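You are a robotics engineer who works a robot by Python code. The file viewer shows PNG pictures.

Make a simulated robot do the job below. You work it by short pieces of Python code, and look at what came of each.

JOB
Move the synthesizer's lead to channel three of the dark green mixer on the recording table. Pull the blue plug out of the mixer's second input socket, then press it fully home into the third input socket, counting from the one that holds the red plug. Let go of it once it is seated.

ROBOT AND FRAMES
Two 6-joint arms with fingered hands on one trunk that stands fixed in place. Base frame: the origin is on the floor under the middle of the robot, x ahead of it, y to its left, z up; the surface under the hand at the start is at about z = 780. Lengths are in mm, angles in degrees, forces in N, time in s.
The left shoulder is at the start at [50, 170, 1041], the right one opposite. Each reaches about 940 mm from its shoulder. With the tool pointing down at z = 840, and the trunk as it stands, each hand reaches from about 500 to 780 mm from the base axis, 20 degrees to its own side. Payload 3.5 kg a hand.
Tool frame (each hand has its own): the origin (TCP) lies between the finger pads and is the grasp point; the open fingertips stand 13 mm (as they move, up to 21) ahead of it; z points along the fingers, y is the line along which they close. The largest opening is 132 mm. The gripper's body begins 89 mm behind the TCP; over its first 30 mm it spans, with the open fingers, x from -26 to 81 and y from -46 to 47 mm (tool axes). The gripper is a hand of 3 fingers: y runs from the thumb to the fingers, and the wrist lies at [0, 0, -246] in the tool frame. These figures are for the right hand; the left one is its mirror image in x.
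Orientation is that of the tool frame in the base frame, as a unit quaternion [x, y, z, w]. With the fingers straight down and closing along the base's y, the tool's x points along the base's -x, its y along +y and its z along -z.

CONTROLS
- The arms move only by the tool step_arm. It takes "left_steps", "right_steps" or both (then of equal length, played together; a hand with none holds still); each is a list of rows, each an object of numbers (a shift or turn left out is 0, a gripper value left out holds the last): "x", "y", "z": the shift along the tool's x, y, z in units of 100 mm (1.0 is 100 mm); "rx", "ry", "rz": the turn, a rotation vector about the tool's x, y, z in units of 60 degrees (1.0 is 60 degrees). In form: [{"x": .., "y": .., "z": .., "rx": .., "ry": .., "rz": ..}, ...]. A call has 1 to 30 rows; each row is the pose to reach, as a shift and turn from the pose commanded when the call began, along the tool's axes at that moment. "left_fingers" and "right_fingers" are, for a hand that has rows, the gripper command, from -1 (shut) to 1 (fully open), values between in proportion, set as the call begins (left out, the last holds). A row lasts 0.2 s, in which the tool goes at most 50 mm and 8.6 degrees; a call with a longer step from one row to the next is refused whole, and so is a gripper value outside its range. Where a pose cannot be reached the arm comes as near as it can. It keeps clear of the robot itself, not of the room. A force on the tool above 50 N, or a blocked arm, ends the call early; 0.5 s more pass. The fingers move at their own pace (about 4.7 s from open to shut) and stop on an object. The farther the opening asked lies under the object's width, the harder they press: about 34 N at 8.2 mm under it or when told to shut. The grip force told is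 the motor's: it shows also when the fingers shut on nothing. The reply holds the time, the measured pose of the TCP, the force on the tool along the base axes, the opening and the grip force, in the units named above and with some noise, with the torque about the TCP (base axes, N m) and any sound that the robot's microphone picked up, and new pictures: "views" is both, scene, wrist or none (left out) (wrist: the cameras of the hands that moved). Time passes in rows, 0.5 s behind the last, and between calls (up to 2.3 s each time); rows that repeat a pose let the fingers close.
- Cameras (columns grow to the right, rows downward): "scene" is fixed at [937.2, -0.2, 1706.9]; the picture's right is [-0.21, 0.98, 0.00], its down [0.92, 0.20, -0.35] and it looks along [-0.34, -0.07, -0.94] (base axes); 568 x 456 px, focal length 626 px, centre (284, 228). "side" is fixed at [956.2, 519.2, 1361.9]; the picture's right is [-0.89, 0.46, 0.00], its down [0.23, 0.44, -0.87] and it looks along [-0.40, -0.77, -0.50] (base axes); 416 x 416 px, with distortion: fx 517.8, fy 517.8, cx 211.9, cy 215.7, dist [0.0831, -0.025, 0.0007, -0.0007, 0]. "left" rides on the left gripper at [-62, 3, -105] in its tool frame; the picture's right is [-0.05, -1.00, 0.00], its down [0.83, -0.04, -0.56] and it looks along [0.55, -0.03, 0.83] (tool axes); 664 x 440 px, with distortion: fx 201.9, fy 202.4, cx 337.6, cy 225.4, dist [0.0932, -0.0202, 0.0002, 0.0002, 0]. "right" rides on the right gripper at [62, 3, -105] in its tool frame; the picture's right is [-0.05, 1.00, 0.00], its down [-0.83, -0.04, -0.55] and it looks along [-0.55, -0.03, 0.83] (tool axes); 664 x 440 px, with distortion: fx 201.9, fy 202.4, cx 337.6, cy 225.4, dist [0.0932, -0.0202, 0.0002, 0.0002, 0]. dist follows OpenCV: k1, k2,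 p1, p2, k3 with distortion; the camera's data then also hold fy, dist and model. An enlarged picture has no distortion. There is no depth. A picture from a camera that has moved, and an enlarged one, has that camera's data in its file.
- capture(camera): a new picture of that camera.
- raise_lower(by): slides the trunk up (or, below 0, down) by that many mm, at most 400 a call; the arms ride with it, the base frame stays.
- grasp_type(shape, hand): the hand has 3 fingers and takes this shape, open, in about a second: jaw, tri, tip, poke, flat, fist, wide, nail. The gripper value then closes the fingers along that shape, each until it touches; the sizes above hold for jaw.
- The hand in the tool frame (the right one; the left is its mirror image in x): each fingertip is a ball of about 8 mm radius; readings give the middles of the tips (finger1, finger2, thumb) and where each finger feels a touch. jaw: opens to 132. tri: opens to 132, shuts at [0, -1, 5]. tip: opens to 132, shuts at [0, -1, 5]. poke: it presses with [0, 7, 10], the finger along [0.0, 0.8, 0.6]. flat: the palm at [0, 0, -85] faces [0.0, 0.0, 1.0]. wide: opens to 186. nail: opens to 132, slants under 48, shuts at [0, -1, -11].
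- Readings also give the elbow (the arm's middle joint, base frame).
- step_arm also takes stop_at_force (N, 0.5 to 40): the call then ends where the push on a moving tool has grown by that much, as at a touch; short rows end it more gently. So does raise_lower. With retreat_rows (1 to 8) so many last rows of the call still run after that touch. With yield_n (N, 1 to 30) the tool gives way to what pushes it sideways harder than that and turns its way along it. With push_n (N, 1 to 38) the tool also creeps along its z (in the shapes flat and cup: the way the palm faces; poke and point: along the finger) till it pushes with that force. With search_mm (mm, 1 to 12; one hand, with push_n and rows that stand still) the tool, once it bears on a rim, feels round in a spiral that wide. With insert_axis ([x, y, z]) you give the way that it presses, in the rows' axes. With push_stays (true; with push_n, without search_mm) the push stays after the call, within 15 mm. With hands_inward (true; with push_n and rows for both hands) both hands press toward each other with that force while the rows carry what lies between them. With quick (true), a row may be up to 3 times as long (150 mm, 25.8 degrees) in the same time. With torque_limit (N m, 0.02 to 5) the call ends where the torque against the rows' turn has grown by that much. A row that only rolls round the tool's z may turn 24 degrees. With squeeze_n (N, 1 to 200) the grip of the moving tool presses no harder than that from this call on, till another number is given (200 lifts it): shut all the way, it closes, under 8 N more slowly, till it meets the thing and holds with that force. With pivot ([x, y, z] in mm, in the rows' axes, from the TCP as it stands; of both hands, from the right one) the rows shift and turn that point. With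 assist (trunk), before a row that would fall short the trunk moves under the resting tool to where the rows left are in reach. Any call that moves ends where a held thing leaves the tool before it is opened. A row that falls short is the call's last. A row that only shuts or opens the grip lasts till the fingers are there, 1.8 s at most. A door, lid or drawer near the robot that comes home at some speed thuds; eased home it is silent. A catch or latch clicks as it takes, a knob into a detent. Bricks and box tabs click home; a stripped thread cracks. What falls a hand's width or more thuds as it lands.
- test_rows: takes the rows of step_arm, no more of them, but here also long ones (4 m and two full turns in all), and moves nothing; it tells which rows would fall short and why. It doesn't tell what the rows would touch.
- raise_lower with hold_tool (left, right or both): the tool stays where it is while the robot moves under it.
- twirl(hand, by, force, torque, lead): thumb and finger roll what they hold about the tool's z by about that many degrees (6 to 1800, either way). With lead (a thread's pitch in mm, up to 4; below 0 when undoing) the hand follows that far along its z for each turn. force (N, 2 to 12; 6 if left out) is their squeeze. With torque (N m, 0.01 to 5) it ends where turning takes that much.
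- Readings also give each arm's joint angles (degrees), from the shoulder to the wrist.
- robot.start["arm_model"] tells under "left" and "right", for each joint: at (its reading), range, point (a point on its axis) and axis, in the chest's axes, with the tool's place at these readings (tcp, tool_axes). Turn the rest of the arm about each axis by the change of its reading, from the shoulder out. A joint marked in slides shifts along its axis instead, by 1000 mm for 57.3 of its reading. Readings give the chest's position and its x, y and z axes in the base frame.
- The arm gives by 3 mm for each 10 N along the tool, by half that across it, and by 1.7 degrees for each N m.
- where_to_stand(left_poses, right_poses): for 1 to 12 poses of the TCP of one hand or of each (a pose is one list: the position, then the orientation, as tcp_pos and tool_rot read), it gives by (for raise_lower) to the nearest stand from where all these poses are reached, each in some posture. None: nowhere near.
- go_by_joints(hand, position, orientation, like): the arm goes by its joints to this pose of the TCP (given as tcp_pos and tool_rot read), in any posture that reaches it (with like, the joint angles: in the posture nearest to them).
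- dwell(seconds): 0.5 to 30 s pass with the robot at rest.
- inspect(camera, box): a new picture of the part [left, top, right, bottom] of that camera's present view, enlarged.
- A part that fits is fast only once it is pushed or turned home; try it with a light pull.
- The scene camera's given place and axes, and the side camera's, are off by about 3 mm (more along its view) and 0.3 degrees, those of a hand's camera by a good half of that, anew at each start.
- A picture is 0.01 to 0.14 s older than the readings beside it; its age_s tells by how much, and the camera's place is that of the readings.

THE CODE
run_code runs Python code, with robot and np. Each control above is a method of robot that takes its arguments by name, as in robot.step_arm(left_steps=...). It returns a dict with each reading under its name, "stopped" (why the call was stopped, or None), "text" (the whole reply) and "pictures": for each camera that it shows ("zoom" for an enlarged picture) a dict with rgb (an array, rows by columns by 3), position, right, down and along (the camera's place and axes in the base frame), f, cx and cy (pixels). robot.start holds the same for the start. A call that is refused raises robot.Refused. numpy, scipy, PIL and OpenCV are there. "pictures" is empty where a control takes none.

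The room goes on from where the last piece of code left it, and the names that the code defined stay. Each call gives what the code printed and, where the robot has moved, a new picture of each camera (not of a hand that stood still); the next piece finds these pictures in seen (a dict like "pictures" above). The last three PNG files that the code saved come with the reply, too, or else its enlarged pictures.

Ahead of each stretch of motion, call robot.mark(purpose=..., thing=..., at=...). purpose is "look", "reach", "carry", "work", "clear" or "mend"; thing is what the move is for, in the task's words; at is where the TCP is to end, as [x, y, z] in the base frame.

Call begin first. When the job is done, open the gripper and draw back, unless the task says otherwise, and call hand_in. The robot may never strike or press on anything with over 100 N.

Request:
begin()

```text
The code runs in /workdir/runs/start0.
clock: 0.0
left_tcp_pos: [556.4, 167.6, 1002.6]
left_tool_rot: [0.001, 1.0, 0.0, 0.0]
left_contact_force: [0.6, -0.3, 0.7]
left_wrist_torque: [0.02, 0.02, -0.04]
left_width: 131.9
left_finger_force: 0.1
left_shape: jaw
left_fingertips: [[-12.2, 74.0, 4.8], [11.3, 73.2, 5.4], [-0.3, -75.1, 3.9]]
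left_joint angles: [-0.3, 112.5, 0.0, 7.3, 0.0, -112.5, 90.3]
left_elbow: [463.0, 165.4, 1211.3]
right_tcp_pos: [579.4, -338.5, 1057.0]
right_tool_rot: [-0.001, 1.0, -0.001, 0.003]
right_contact_force: [-0.3, 0.0, 0.1]
right_wrist_torque: [-0.01, 0.01, -0.01]
right_width: 132.0
right_finger_force: 0.1
right_shape: jaw
right_fingertips: [[12.3, 74.0, 5.3], [-11.9, 74.0, 4.6], [-0.1, -75.2, 4.6]]
right_joint angles: [17.6, 115.4, 0.0, 11.0, 0.0, -115.2, -107.6]
right_elbow: [493.2, -311.4, 1259.3]
trunk travel left (down, up): [-526.0, 184.0]
chest position: [-0.1, 0.6, 1040.0]
chest axes: [[1.0, 0.0, -0.0002], [0.0, 1.0, 0.0002], [0.0002, -0.0002, 1.0]]
at 0 s; pictures: scene, right, left, side
```

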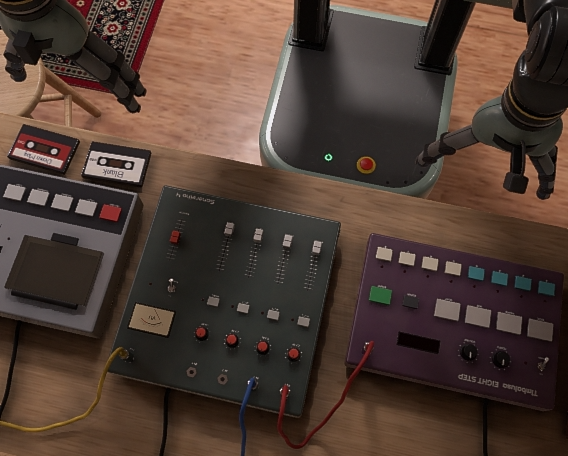

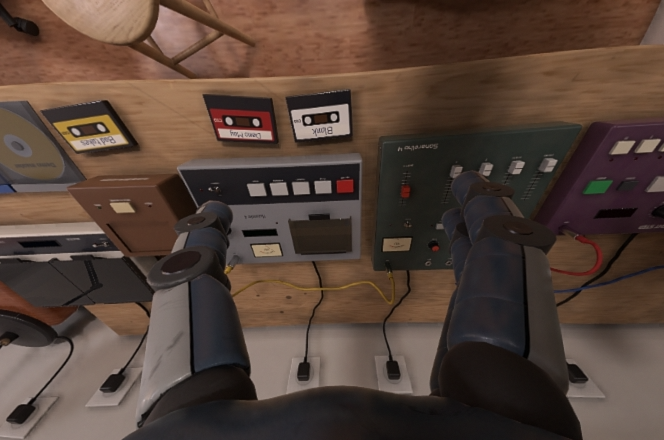

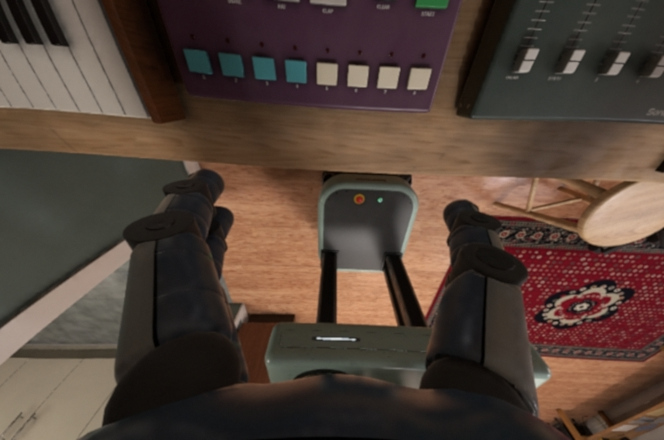

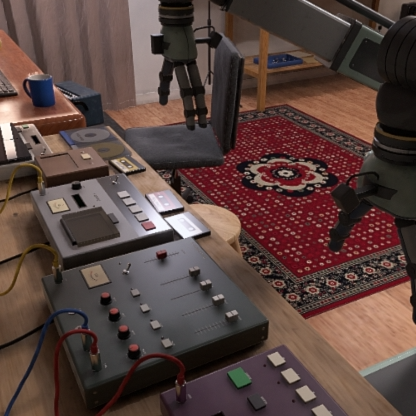

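```python
from PIL import Image
import json
print({k:(v if k not in('pictures','text') else None) for k,v in robot.start.items()})
for k,p in robot.start['pictures'].items():
    print(k,{a:b for a,b in p.items() if a!='rgb'})
z1=robot.inspect(camera='scene',box=[175,345,315,456])['pictures']['zoom']
z2=robot.inspect(camera='side',box=[40,290,150,400])['pictures']['zoom']
for n,z in (('z1',z1),('z2',z2)):
    print({a:b for a,b in z.items() if a!='rgb'},z['rgb'].shape)
    Image.fromarray(z['rgb']).save(n+'.png')
```

```text
{'stopped': None, 'text': None, 'clock': 0.0, 'left_tcp_pos': [556.4, 167.6, 1002.6], 'left_tool_rot': [0.001, 1.0, 0.0, 0.0], 'left_contact_force': [0.6, -0.3, 0.7], 'left_wrist_torque': [0.02, 0.02, -0.04], 'left_width': 131.9, 'left_finger_force': 0.1, 'left_shape': 'jaw', 'left_fingertips': [[-12.2, 74.0, 4.8], [11.3, 73.2, 5.4], [-0.3, -75.1, 3.9]], 'left_joint angles': [-0.3, 112.5, 0.0, 7.3, 0.0, -112.5, 90.3], 'left_elbow': [463.0, 165.4, 1211.3], 'right_tcp_pos': [579.4, -338.5, 1057.0], 'right_tool_rot': [-0.001, 1.0, -0.001, 0.003], 'right_contact_force': [-0.3, 0.0, 0.1], 'right_wrist_torque': [-0.01, 0.01, -0.01], 'right_width': 132.0, 'right_finger_force': 0.1, 'right_shape': 'jaw', 'right_fingertips': [[12.3, 74.0, 5.3], [-11.9, 74.0, 4.6], [-0.1, -75.2, 4.6]], 'right_joint angles': [17.6, 115.4, 0.0, 11.0, 0.0, -115.2, -107.6], 'right_elbow': [493.2, -311.4, 1259.3], 'trunk travel left (down, up)': [-526.0, 184.0], 'chest position': [-0.1, 0.6, 1040.0], 'chest axes': [[1.0, 0.0, -0.0002], [0.0, 1.0, 0.0002], [0.0002, -0.0002, 1.0]], 'pictures': None, 'arm_model': {'left': {'at': [-0.27, 112.5, 0.01, 7.34, 0.0, -112.5, 90.27], 'range': [[-107.0, 107.0], [38.0, 138.0], [0.0, 0.0], [0.0, 16.0], [-164.0, 164.0], [-115.0, 115.0], [-172.0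, 172.0]], 'point': [[49.8, 170.2, -129.3], [49.8, 170.2, 0.7], [327.0, 168.9, 115.5], [463.8, 168.3, 172.3], [463.8, 168.3, 172.3], [556.2, 167.9, 210.6], [556.2, 167.9, 145.6]], 'axis': [[-0.0002, 0.0002, 1.0], [-0.0047, -1.0, 0.0002], [0.0, 0.0, 0.0], [0.9238, -0.0043, 0.3829], [-0.9238, 0.0043, -0.3829], [-0.0047, -1.0, 0.0001], [-0.0003, 0.0001, 1.0]], 'slides': [False, False, False, True, False, False, False], 'tcp': [556.3, 167.8, -35.8], 'tool_axes': [[-1.0, 0.0, -0.0003], [0.0, 1.0, -0.0001], [0.0003, -0.0001, -1.0]]}, 'right': {'at': [17.64, 115.45, 0.0, 11.05, 0.0, -115.17, -107.64], 'range': [[-107.0, 107.0], [38.0, 138.0], [0.0, 0.0], [0.0, 16.0], [-164.0, 164.0], [-115.0, 115.0], [-172.0, 172.0]], 'point': [[49.8, -169.8, -129.3], [49.8, -169.8, 0.7], [308.0, -251.8, 129.7], [491.1, -310.1, 221.2], [491.1, -310.1, 221.2], [577.1, -337.4, 264.2], [577.4, -337.5, 199.2]], 'axis': [[0.0002, -0.0002, -1.0], [-0.303, -0.953, 0.0001], [0.0, 0.0, 0.0], [0.8605, -0.2735, 0.4299], [0.8605, -0.2735, 0.4299], [-0.303, -0.953, 0.0002], [0.0048, -0.0017, -1.0]], 'slides': [False, False, False, True, False, False, False], 'tcp': [578.3, -337.8, 17.8], 'tool_axes': [[-1.0, 0.0, -0.0048], [0.0, 1.0, -0.0017], [0.0048, -0.0017, -1.0]]}}}
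scene {'position': array([ 9.3720e+02, -2.0000e-01,  1.7069e+03]), 'right': array([-0.2137,  0.9769,  0.    ]), 'down': array([ 0.9159,  0.2004, -0.3479]), 'along': array([-0.3398, -0.0744, -0.9375]), 'f': 626.4, 'cx': 284.0, 'cy': 228.0, 'age_s': 0.09}
right {'position': array([ 514.8, -334.1, 1159.3]), 'right': array([5.240e-02, 9.986e-01, 3.000e-04]), 'down': array([ 0.8278, -0.0436,  0.5594]), 'along': array([ 0.5586, -0.0291, -0.8289]), 'f': 201.9, 'cx': 337.6, 'cy': 225.4, 'fy': 202.4, 'dist': array([ 0.0932, -0.0202,  0.0002,  0.0002,  0.    ]), 'model': 'radial', 'age_s': 0.095}
left {'position': array([ 619.1,  169.8, 1107.1]), 'right': array([ 0.0514, -0.9987, -0.0011]), 'down': array([-0.8313, -0.0434,  0.5542]), 'along': array([-0.5535, -0.0275, -0.8324]), 'f': 201.9, 'cx': 337.6, 'cy': 225.4, 'fy': 202.4, 'dist': array([ 0.0932, -0.0202,  0.0002,  0.0002,  0.    ]), 'model': 'radial', 'age_s': 0.115}
side {'position': array([ 956.2,  519.2, 1361.9]), 'right': array([-0.887 ,  0.4617,  0.    ]), 'down': array([ 0.2293,  0.4406, -0.8679]), 'along': array([-0.4007, -0.7699, -0.4967]), 'f': 517.8, 'cx': 211.9, 'cy': 215.7, 'fy': 517.8, 'dist': array([ 0.0831, -0.025 ,  0.0007, -0.0007,  0.    ]), 'model': 'radial', 'age_s': 0.09}
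{'position': array([ 9.3720e+02, -2.0000e-01,  1.7069e+03]), 'right': array([-0.2137,  0.9769,  0.    ]), 'down': array([ 0.9159,  0.2004, -0.3479]), 'along': array([-0.3398, -0.0744, -0.9375]), 'f': 2541.5, 'cx': 442.2, 'cy': -469.0, 'age_s': 0.09} (456, 568, 3)
{'position': array([ 956.2,  519.2, 1361.9]), 'right': array([-0.887 ,  0.4617,  0.    ]), 'down': array([ 0.2293,  0.4406, -0.8679]), 'along': array([-0.4007, -0.7699, -0.4967]), 'f': 1978.3, 'cx': 649.6, 'cy': -280.3, 'age_s': 0.09} (416, 416, 3)
at 0 s; pictures: z1.png, z2.png
```

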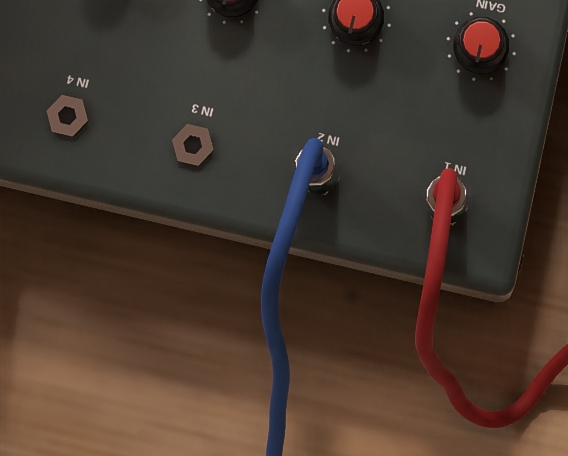

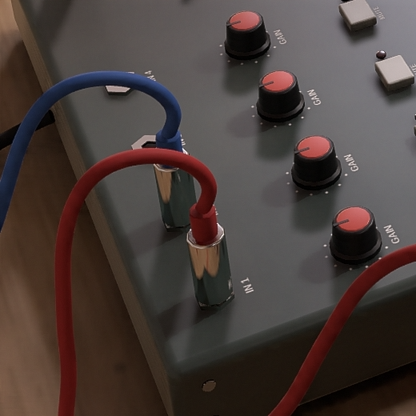

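```python
import cv2
from scipy.spatial.transform import Rotation as Rot
def ray(p,u,v):
    if 'dist' in p:
        K=np.array([[p['f'],0,p['cx']],[0,p.get('fy',p['f']),p['cy']],[0,0,1]])
        x,y=cv2.undistortPointsIter(np.array([[[u,v]]],float),K,np.array(p['dist']),None,None,(3,100,1e-9))[0,0]
    else:
        x=(u-p['cx'])/p['f'];y=(v-p['cy'])/p.get('fy',p['f'])
    d=np.array(p['along'])+x*np.array(p['right'])+y*np.array(p['down'])
    return np.array(p['position'],float),d/np.linalg.norm(d)
def tri(*rs):
    A=np.zeros((3,3));b=np.zeros(3)
    for o,d in rs:
        M=np.eye(3)-np.outer(d,d);A+=M;b+=M@o
    X=np.linalg.solve(A,b)
    return X,[round(float(np.linalg.norm(np.cross(X-o,d))),2) for o,d in rs]
def atz(r,z):
    o,d=r;return o+d*(z-o[2])/d[2]
def proj(p,X):
    d=np.array(X,float)-p['position'];z=d@p['along'];x=d@p['right']/z;y=d@p['down']/z
    if 'dist' in p:
        k1,k2,p1,p2,k3=p['dist'];r2=x*x+y*y;s=1+k1*r2+k2*r2*r2
        x,y=x*s+2*p1*x*y+p2*(r2+2*x*x),y*s+p1*(r2+2*y*y)+2*p2*x*y
    return np.array([p['cx']+p['f']*x,p['cy']+p.get('fy',p['f'])*y])
def zoom(cam,box,name,s=2):
    z=robot.inspect(camera=cam,box=box)['pictures']['zoom']
    im=Image.fromarray(z['rgb']);im.resize((im.width*s,im.height*s),Image.LANCZOS).save(name+'.png')
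    return z
z3=zoom('scene',[205,345,300,421],'z3')
z4=zoom('side',[55,303,125,373],'z4')
z5=zoom('side',[0,200,216,416],'z5')
```

```text
at 0 s; pictures: z3.png, z4.png, z5.png
```

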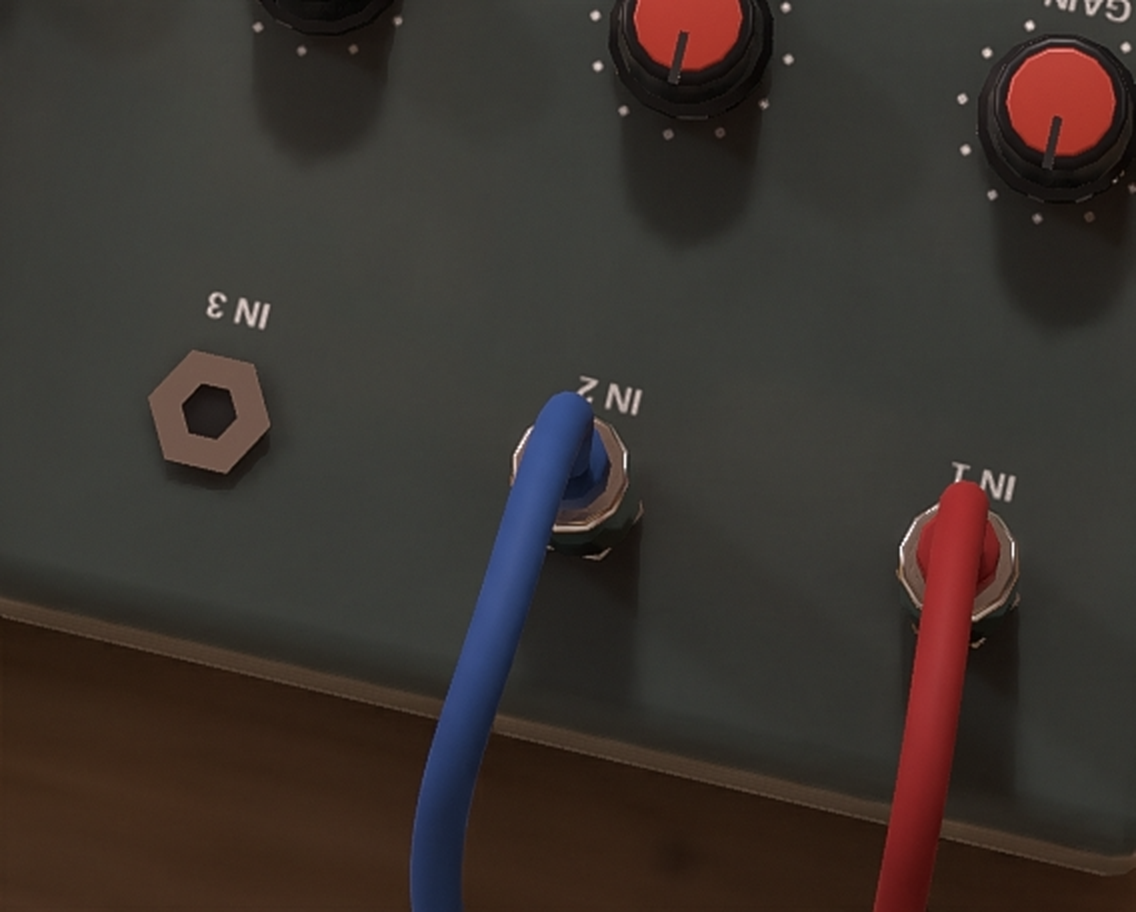

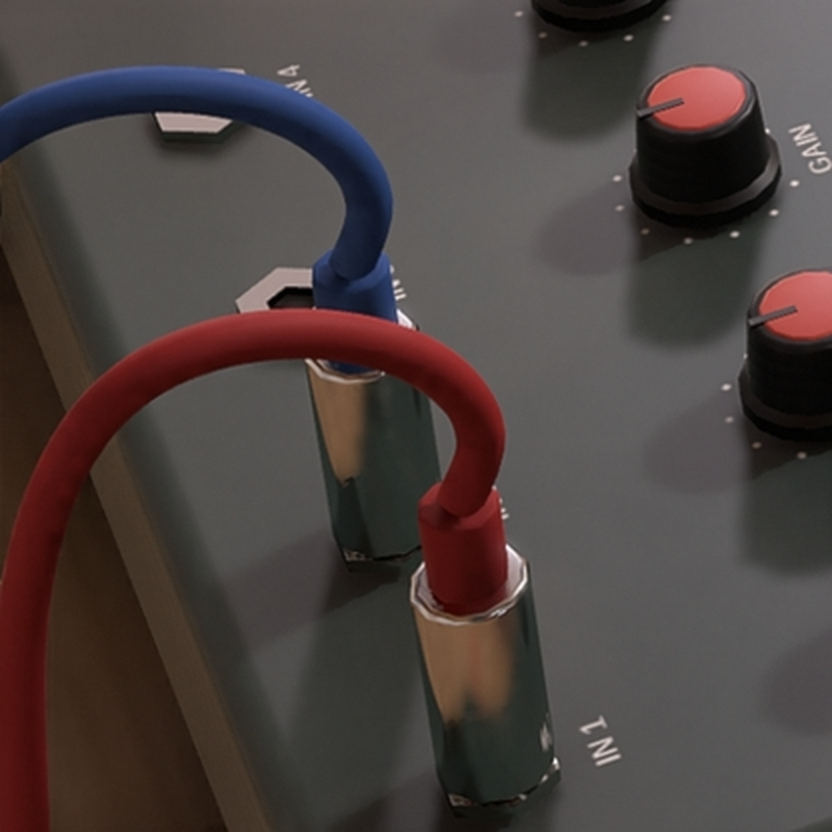

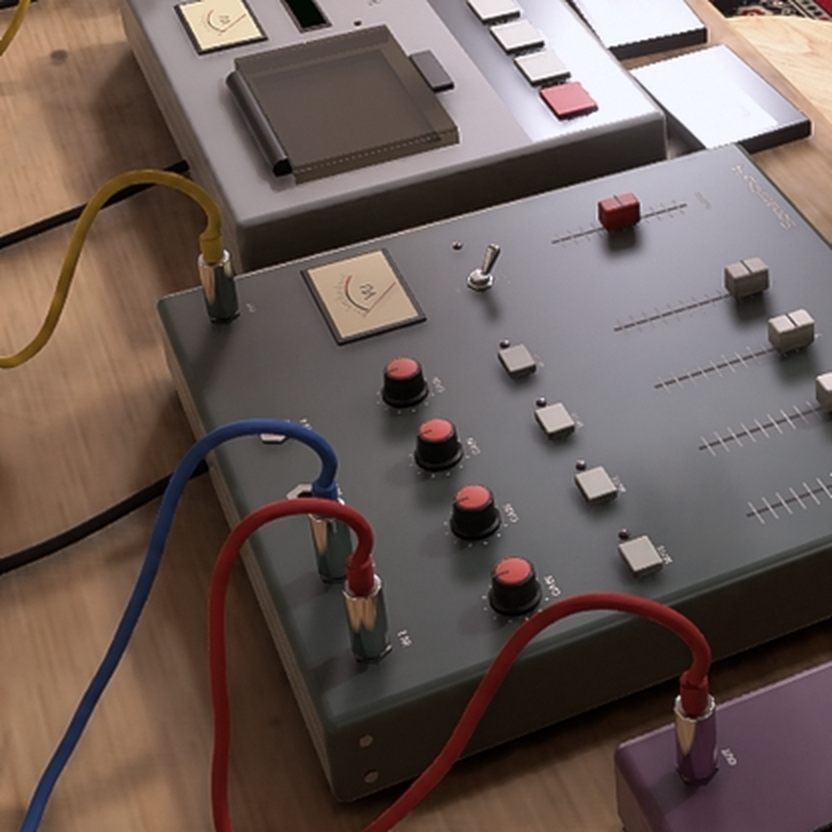

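```python
def R2(z,u,v,s=2): return ray(z,(u+.5)/s-.5,(v+.5)/s-.5)
print('red barrel top',tri(R2(z3,958,563),R2(z4,470,584)))
print('blue barrel top',tri(R2(z3,570,472),R2(z4,362,343)))
print('red base',tri(R2(z3,962,590),R2(z4,502,775)))
print('blue base',tri(R2(z3,584,502),R2(z4,395,535)))
print('in3',tri(R2(z3,209.5,411.5),R2(z4,295,301)))
print('knob1 top',tri(R2(z3,1061,101),ray(z2,353,219)))
print('knob2 top',tri(ray(z1,355,11),ray(z2,315,148)))
print('IN1 text',tri(R2(z3,983,482),R2(z4,602,741)))
print('in4',tri(ray(z1,67,116),R2(z4,208,100)))
for z in (830,835,840):
    print(z,atz(R2(z3,209.5,411.5),z),atz(ray(z1,67,116),z))
```

```text
red barrel top (array([854.67533728, -17.19474386, 850.68440744]), [1.16, 1.16])
blue barrel top (array([854.49796609, -61.57770603, 851.03124413]), [1.35, 1.35])
red base (array([854.51759294, -16.67750343, 821.00477584]), [1.06, 1.06])
blue base (array([854.31987155, -61.41488082, 820.22529716]), [1.25, 1.25])
in3 (array([ 854.08174706, -105.94196784,  822.15531913]), [1.5, 1.5])
knob1 top (array([800.12832985, -17.0284162 , 834.67166682]), [1.46, 1.46])
knob2 top (array([799.75961036, -61.33707406, 833.85775255]), [1.35, 1.35])
IN1 text (array([842.31625672, -16.92420217, 820.53136101]), [1.25, 1.25])
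in4 (array([ 853.87106097, -150.36118331,  821.6498528 ]), [1.43, 1.43])
830 [ 853.32783705 -104.89025977  830.        ] [ 853.23904916 -148.84450222  830.        ]
835 [ 853.80606811 -104.29332591  835.        ] [ 853.71778648 -147.99694548  835.        ]
840 [ 854.28429917 -103.69639206  840.        ] [ 854.1965238  -147.14938873  840.        ]
at 0 s; pictures: none, as the robot has not moved
```

```python
h1=zoom('side',[120,0,260,140],'h1')
h2=zoom('scene',[400,70,568,205],'h2')
h3=zoom('scene',[0,0,168,135],'h3')
```

```text
at 0 s; pictures: h1.png, h2.png, h3.png
```

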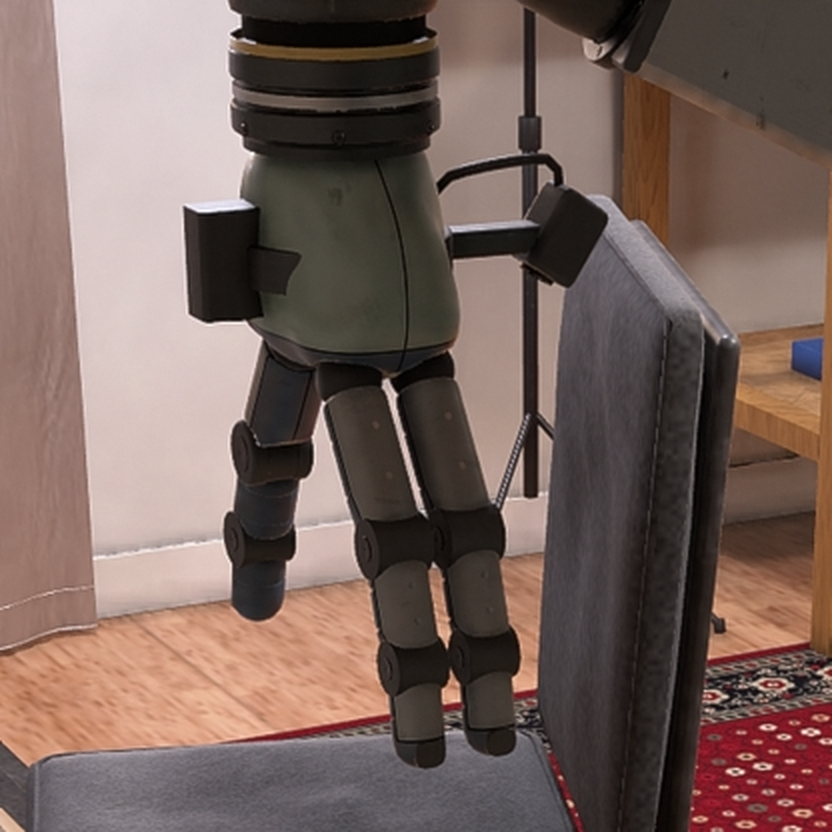

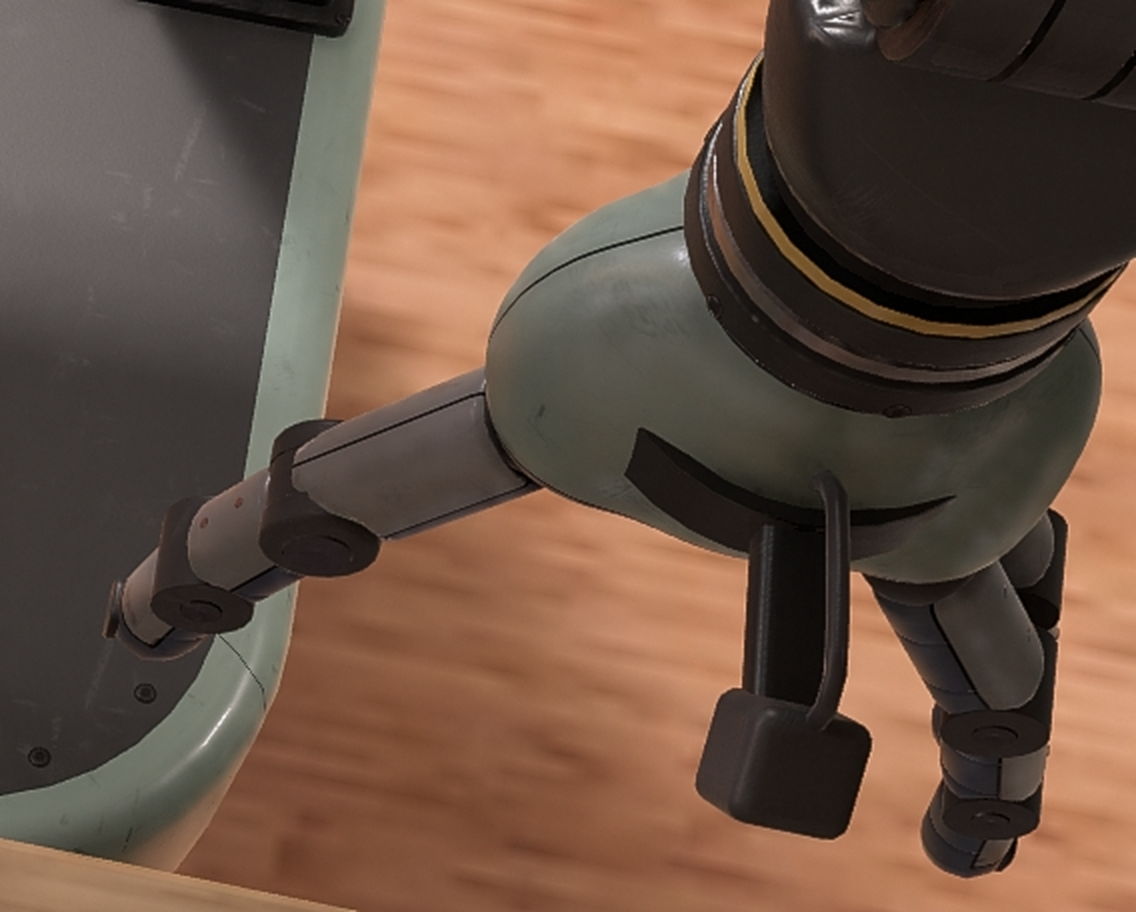

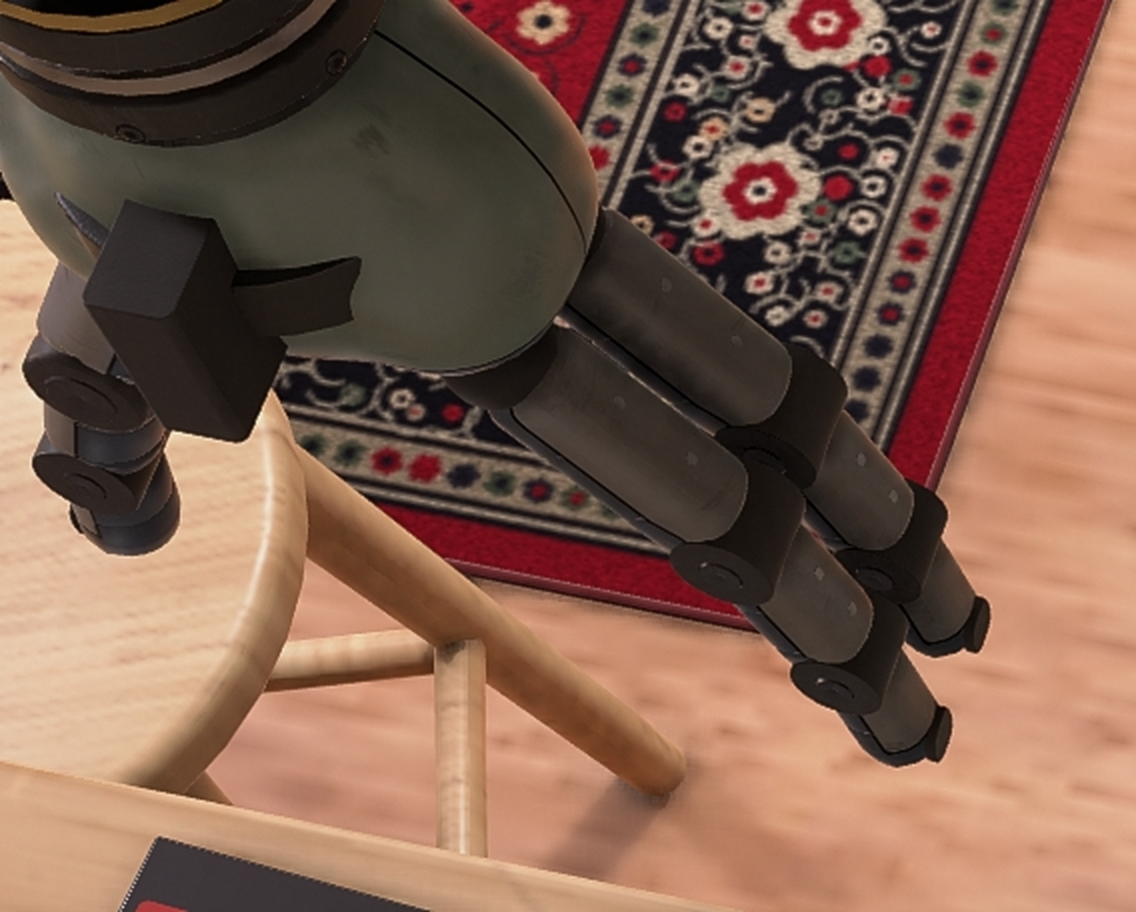

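```python
def Rtool(theta,yaw=0):
    t=np.radians(theta)
    z=np.array([np.sin(t),0,-np.cos(t)]);y=np.array([0,1.,0]);x=np.cross(y,z)
    return Rot.from_euler('z',yaw,degrees=True)*Rot.from_matrix(np.c_[x,y,z])
def mkrows(p0,R0,poses):
    rows=[]
    for p,R in poses:
        d=R0.inv().apply(np.array(p)-p0)/100;rv=np.degrees((R0.inv()*R).as_rotvec())/60
        rows.append(dict(x=float(d[0]),y=float(d[1]),z=float(d[2]),rx=float(rv[0]),ry=float(rv[1]),rz=float(rv[2])))
    return rows
def slerp(Ra,Rb,s): return Ra*Rot.from_rotvec((Ra.inv()*Rb).as_rotvec()*s)
def ease(n): 
    t=np.arange(1,n+1)/n;return t*t*(3-2*t)
def bez(P,s):
    P=[np.array(p,float) for p in P]
    while len(P)>1:P=[a*(1-s)+b*s for a,b in zip(P[:-1],P[1:])]
    return P[0]
def show(r):
    print('\n'.join(l for l in r['text'].split('\n') if not l.startswith('right') and not l.startswith('chest axes')))
cp=np.array(robot.start['left_tcp_pos']);cR=Rot.from_quat(robot.start['left_tool_rot'])
RG=Rtool(60)
pre=np.array([812,-61.5,880.])
poses=[(bez([cp,[640,60,1000],[745,-61.5,945],pre],s),slerp(cR,RG,min(1,s*1.1))) for s in ease(19)]
rows=mkrows(cp,cR,poses)
print(robot.test_rows(left_steps=rows+mkrows(cp,cR,[([849,-61.5,844],RG),([849,-61.5,890],RG),([849,-106,890],RG),([849,-106,840],RG)]))['text'])
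```

```text
every row is in reach
left fingertips at the last pose, as now bent (base frame): [[860.0, -31.0, 850.0], [848.0, -31.0, 829.0], [853.0, -180.0, 840.0]]
at 0 s; pictures: scene, side
```

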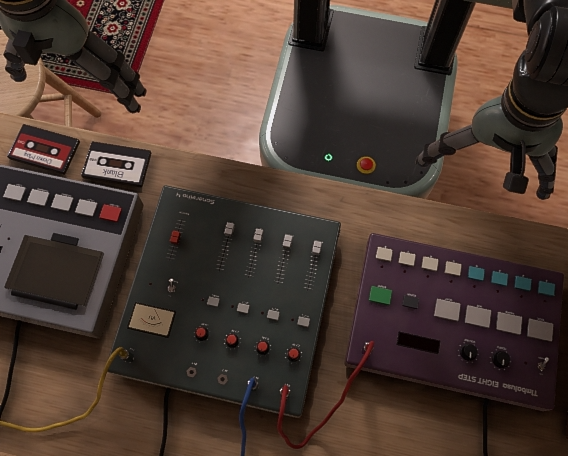

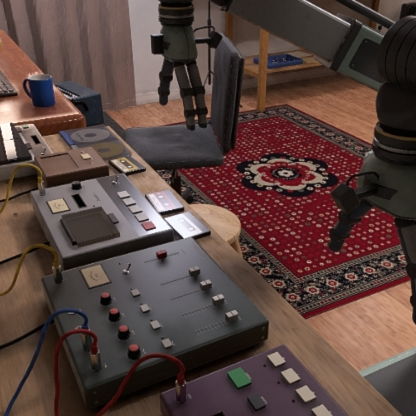

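```python
def go(poses,**kw):
    global cp,cR
    r=robot.step_arm(left_steps=mkrows(cp,cR,poses),**kw)
    cp=np.array(poses[-1][0],float);cR=poses[-1][1]
    show(r);return r
def tips(r):
    return Rot.from_quat(r['left_tool_rot']).apply(r['left_fingertips'])+r['left_tcp_pos']
robot.mark(purpose='reach',thing='blue plug',at=[849,-61.5,844])
r=go(poses,left_fingers=-0.56)
print(tips(r))
rA=r
```

```text
clock: 5.0
left_tcp_pos: [813.9, -60.7, 882.3]
left_tool_rot: [0.002, 0.866, 0.0, 0.499]
left_contact_force: [0.7, -0.3, 0.0]
left_wrist_torque: [0.0, -0.01, -0.01]
left_width: 28.4
left_finger_force: 0.1
left_shape: jaw
left_fingertips: [[-12.0, 21.4, 5.6], [12.0, 21.6, 4.4], [0.6, -22.9, 3.9]]
left_joint angles: [-22.8, 86.7, 0.0, 10.1, -36.3, -34.3, 133.0]
left_elbow: [508.5, -25.3, 1010.8]
left joints allow a turn about the tool's z of: [300.0, -40.0]
trunk travel left (down, up): [-526.0, 184.0]
chest position: [-0.0, 0.3, 1040.0]
[[824.83680574 -39.35297184 889.91647352]
 [811.76397027 -39.06735328 869.75464337]
 [816.89385962 -83.60552854 879.77937177]]
at 5 s; pictures: scene, left, side
```

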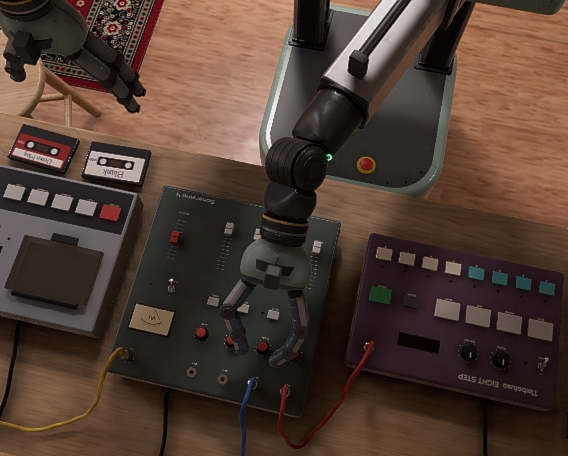

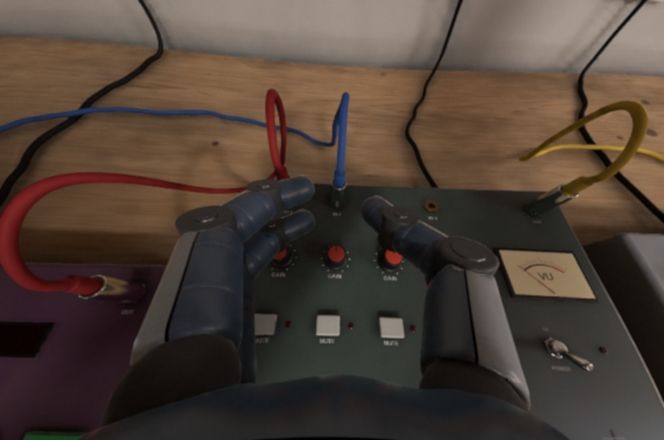

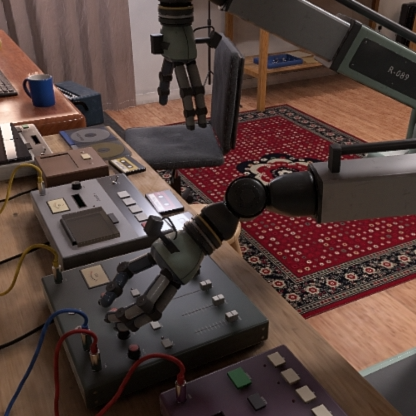

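```python
a1=zoom('scene',[205,305,323,400],'a1')
a2=zoom('side',[65,270,165,370],'a2')
a3=zoom('left',[250,150,450,283],'a3')
for z in (a1,a2,a3):
    print([((proj(z,t)+.5)*2-.5).round(1) for t in tips(rA)], z['f'], z['rgb'].shape)
print({a:b for a,b in a3.items() if a!='rgb'})
```

```text
[array([654.4, 553.9]), array([679.6, 482.1]), array([352.8, 437.3])] 3006.8 (456, 568, 3)
[array([366.2, 356.7]), array([453.3, 426.8]), array([337.3, 240.1])] 2170.9 (416, 416, 3)
[array([338.1, 245.4]), array([346.6, 485.3]), array([829. , 405.5])] 677.3 (441, 664, 3)
{'position': array([754.2, -58.4, 986.1]), 'right': array([ 0.0237, -0.9989,  0.0423]), 'down': array([-0.8973, -0.0399, -0.4396]), 'along': array([ 0.4408, -0.0275, -0.8972]), 'f': 677.3, 'cx': 292.9, 'cy': 249.1, 'age_s': 0.097}
at 5 s; pictures: a1.png, a2.png, a3.png
```

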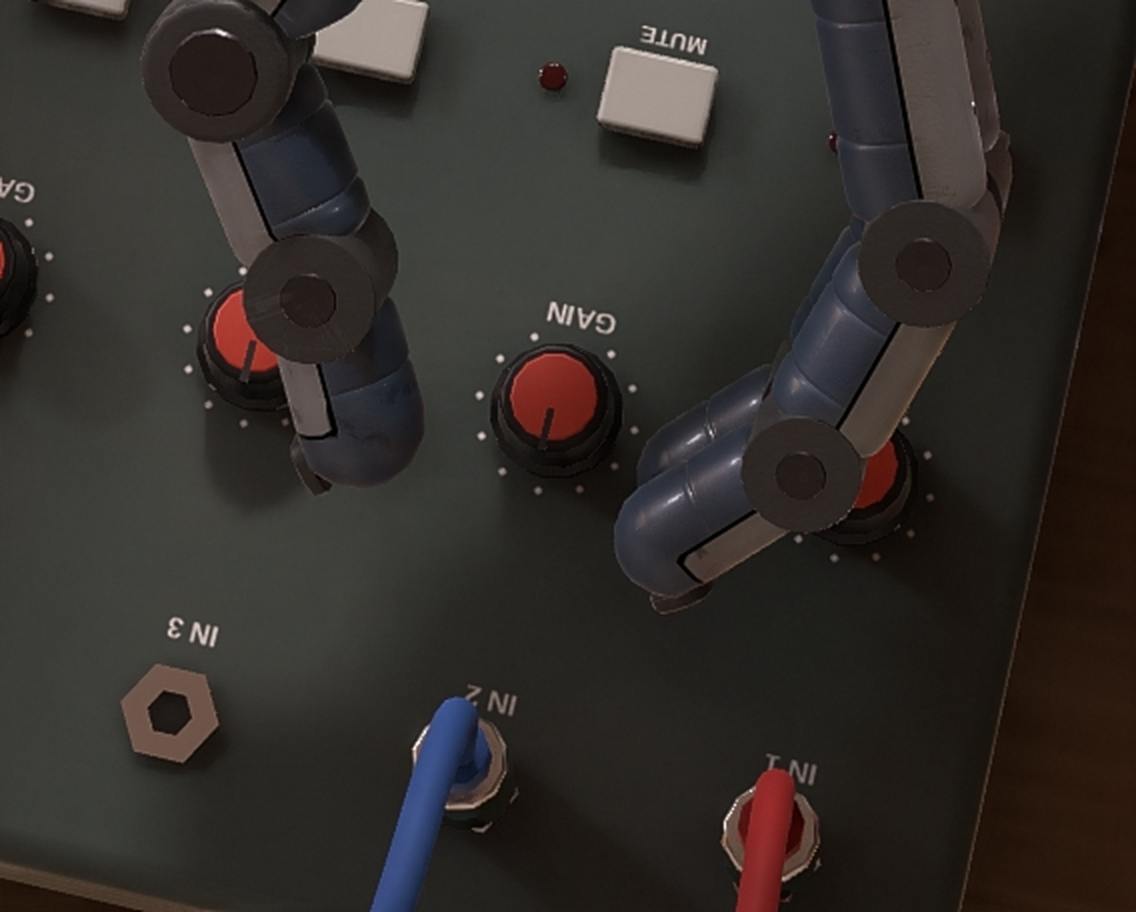

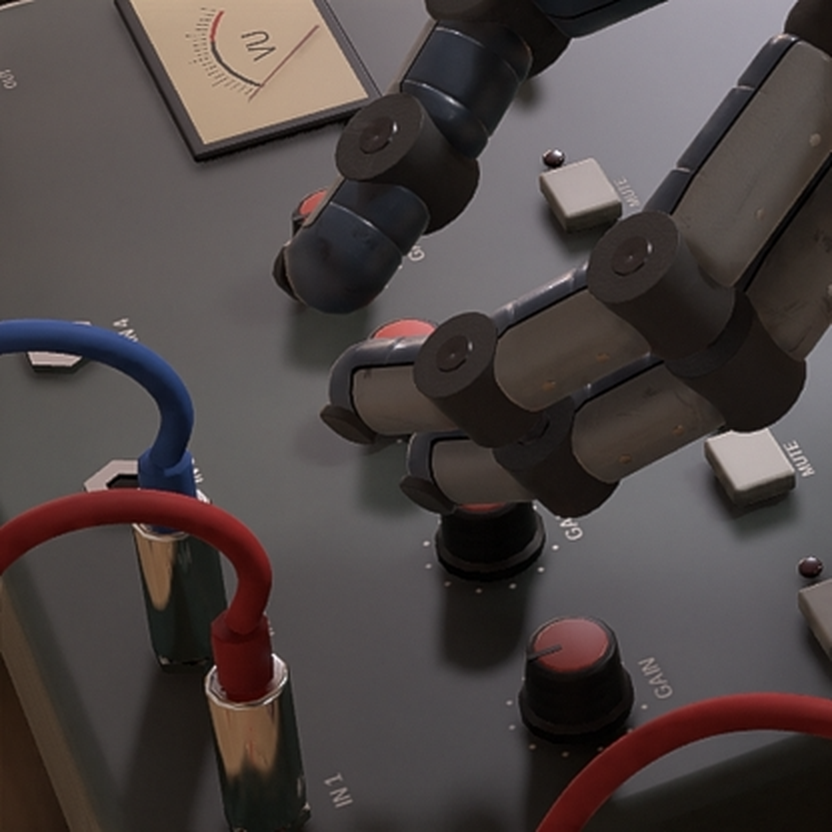

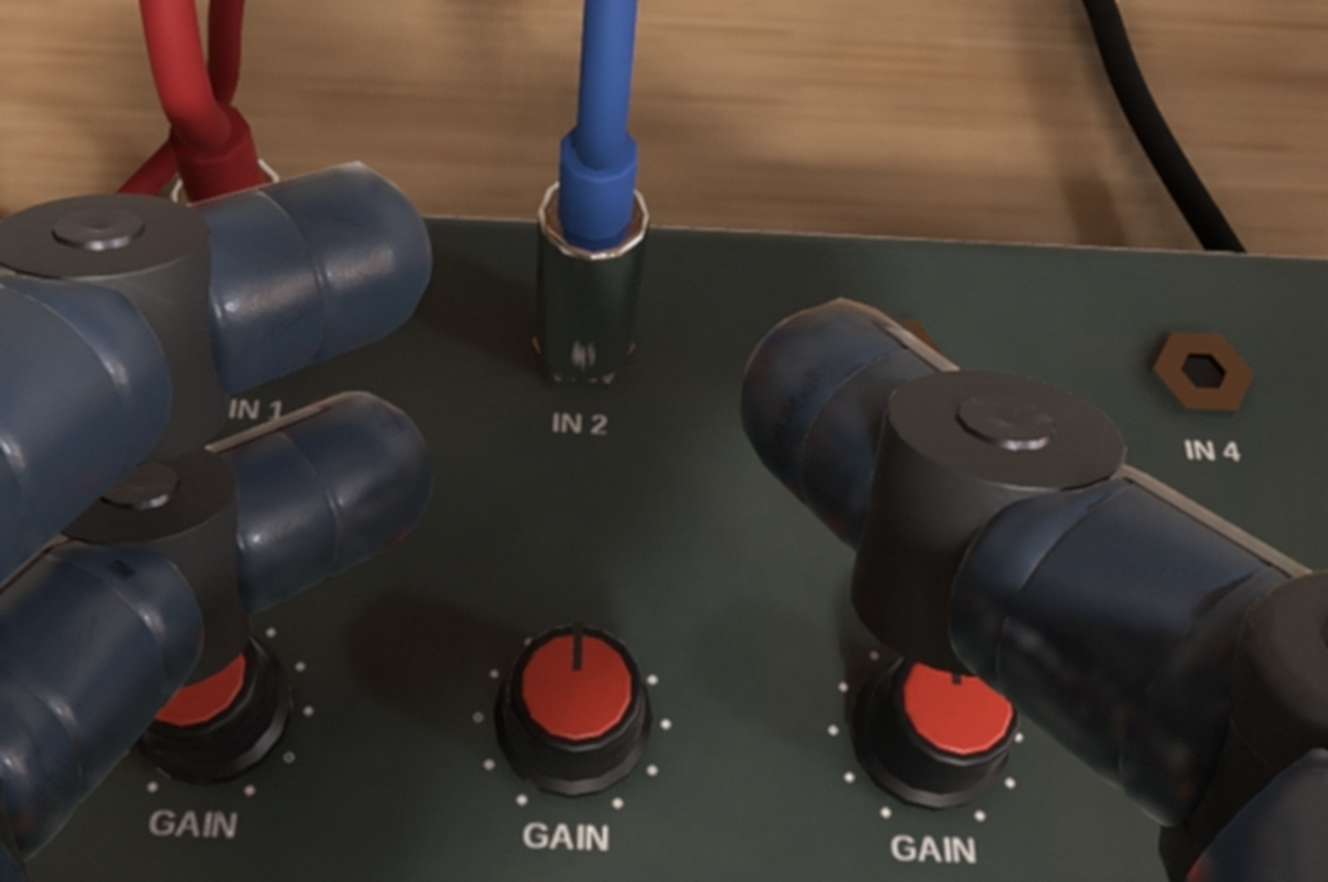

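```python
rs=[robot.capture(camera='left') for i in range(12)]
print(rs[0].keys())
try:
    T=np.mean([tips(q) for q in rs],0);print('tips',T.round(1));print(np.mean([q['left_tcp_pos'] for q in rs],0),np.std([q['left_tcp_pos'] for q in rs],0),np.mean([q['left_fingertips'] for q in rs],0))
except Exception as e: print(e)
print(np.array([q['pictures']['left']['position'] for q in rs]))
print('thumb',tri(R2(a1,361,424),R2(a2,338,262)))
print('f1',tri(R2(a1,674,538),R2(a2,377,387)))
print('f1 DIP cap',tri(R2(a1,800,475),R2(a2,452,353)),tri(R2(a1,800,475),R2(a3,98,227)))
print('f1 PIP cap',tri(R2(a1,923,265),R2(a2,628,255)))
print('th DIP cap',tri(R2(a1,308,300),R2(a2,376,132)))
pts={'bluetop':(tri(R2(z3,570,472),R2(z4,362,343))[0],(594,217)),
'in4':(tri(ray(z1,67,116),R2(z4,208,100))[0],(1203,371)),
'knob2':(tri(ray(z1,355,11),ray(z2,315,148))[0],(577,686)),
'f1cap':(tri(R2(a1,800,475),R2(a2,452,353))[0],(98,227)),
'thcap':(tri(R2(a1,308,300),R2(a2,376,132))[0],(1007,417)),
'in1txt':(tri(R2(z3,983,482),R2(z4,602,741))[0],(256,409))}
from scipy.optimize import least_squares
f=lambda d:np.concatenate([(proj(a3,X+d)+.5)*2-.5-np.array(uv) for X,uv in pts.values()])
s=least_squares(f,np.zeros(3));print('offset fixed->hand cam',s.x,s.fun.round(1))
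```

```text
dict_keys(['stopped', 'text', 'taken', 'pictures'])
'left_tool_rot'
[[754.2 -58.4 986.1]
 [754.2 -58.4 986.1]
 [754.2 -58.4 986.1]
 [754.2 -58.4 986.1]
 [754.2 -58.4 986.1]
 [754.2 -58.4 986.1]
 [754.2 -58.4 986.1]
 [754.2 -58.4 986.1]
 [754.2 -58.4 986.1]
 [754.2 -58.4 986.1]
 [754.2 -58.4 986.1]
 [754.2 -58.4 986.1]]
thumb (array([815.76017935, -83.59601514, 875.14640464]), [1.5, 1.5])
f1 (array([822.78958043, -37.67579147, 884.48225271]), [1.28, 1.28])
f1 DIP cap (array([813.42006006, -22.44389829, 899.61031537]), [1.47, 1.47]) (array([813.54943635, -23.5464656 , 905.31223155]), [1.61, 1.61])
f1 PIP cap (array([785.82014772, -11.97328852, 917.02083723]), [1.5, 1.5])
th DIP cap (array([803.88903413, -92.78935995, 893.26062452]), [1.68, 1.68])
offset fixed->hand cam [ 3.75050742 -1.03246504  1.92182079] [ 0.8 -2.1  1.1  4.5 -1.3  2.8  0.5 -1.7 -1.9 -2.2  1.9  1.6]
at 5 s; pictures: none, as the robot has not moved
```

```python
b1=zoom('scene',[222,325,302,389],'b1')
b2=zoom('side',[88,280,148,340],'b2')
from PIL import ImageDraw
def overlay(z,name,balls,s=2):
    im=Image.fromarray(z['rgb']);im=im.resize((im.width*s,im.height*s),Image.LANCZOS)
    im=Image.fromarray((255*(np.array(im)/255.)**0.65).astype('uint8'));d=ImageDraw.Draw(im)
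    for X,rad in balls:
        c=(proj(z,X)+.5)*s-.5;q=rad*z['f']*s/((np.array(X)-z['position'])@z['along'])
        d.ellipse([c[0]-q,c[1]-q,c[0]+q,c[1]+q],outline=(0,255,0))
    im.save(name+'.png')
def near(r,X): o,d=r;return o+d*((X-o)@d)
th=np.array([815.76,-83.6,875.15]);f1=np.array([822.79,-37.68,884.48]);f2=f1+RG.apply([24,0,0])
dS=near(R2(a1,361,424),th)-th;dD=near(R2(a2,338,262),th)-th;print(dS,dD)
overlay(b1,'b1',[(th+dS,8.7),(f1+dS,8),(f2+dS,8)]);overlay(b2,'b2',[(th+dD,8.7),(f1+dD,8),(f2+dD,8)])
for yaw in (12,15,18):
    R=Rtool(63,yaw);g=np.array([854.4,-61.5,840.7])-R.apply([0,.5,4.5])
    out=[]
    for x in(-12,12):
        for nm,q in(('tip',[x,22,5]),('dip',[x,37.3,-10.7]),('pip',[x,47.7,-43.3])):
            X=g+R.apply(q);out.append((x,nm,X.round(1).tolist(),round(float(np.hypot(X[0]-854.6,X[1]+17)),1)))
    print(yaw,g,out)
    print(robot.test_rows(left_steps=mkrows(cp,cR,[(g+[0,-1,3],R),(g+[0,-1,55],R),(g+[0,-46,55],R),(g+[4,-50,-3],R)]))['text'])
```

```text
[-1.47498471  0.18263481  0.1997466 ] [ 1.4756458  -0.17501595 -0.20439679]
12 [850.58204432 -62.82270183 842.74295725] [(-12, 'tip', [855.7, -39.2, 851.2], 22.3), (-12, 'dip', [838.8, -27.2, 858.3], 18.8), (-12, 'pip', [808.3, -23.1, 873.1], 46.7), (12, 'tip', [845.0, -41.5, 829.8], 26.3), (12, 'dip', [828.2, -29.5, 836.9], 29.2), (12, 'pip', [797.6, -25.3, 851.7], 57.6)]
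every row is in reach
left fingertips at the last pose, as now bent (base frame): [[860.0, -89.0, 850.0], [850.0, -91.0, 828.0], [864.0, -134.0, 840.0]]
15 [850.65650156 -63.02070547 842.74295725] [(-12, 'tip', [854.5, -39.2, 851.2], 22.2), (-12, 'dip', [837.1, -28.0, 858.3], 20.7), (-12, 'pip', [806.3, -25.5, 873.1], 49.0), (12, 'tip', [844.0, -42.0, 829.8], 27.2), (12, 'dip', [826.5, -30.9, 836.9], 31.3), (12, 'pip', [795.8, -28.3, 851.7], 59.9)]
every row is in reach
left fingertips at the last pose, as now bent (base frame): [[859.0, -89.0, 850.0], [849.0, -91.0, 828.0], [865.0, -134.0, 840.0]]
18 [850.74121947 -63.21454097 842.74295725] [(-12, 'tip', [853.4, -39.2, 851.2], 22.3), (-12, 'dip', [835.3, -29.0, 858.3], 22.7), (-12, 'pip', [804.5, -28.1, 873.1], 51.3), (12, 'tip', [843.0, -42.6, 829.8], 28.1), (12, 'dip', [825.0, -32.4, 836.9], 33.4), (12, 'pip', [794.1, -31.5, 851.7], 62.2)]
every row is in reach
left fingertips at the last pose, as now bent (base frame): [[858.0, -89.0, 850.0], [848.0, -92.0, 828.0], [866.0, -133.0, 840.0]]
at 5 s; pictures: scene, side, b1.png, b2.png
```

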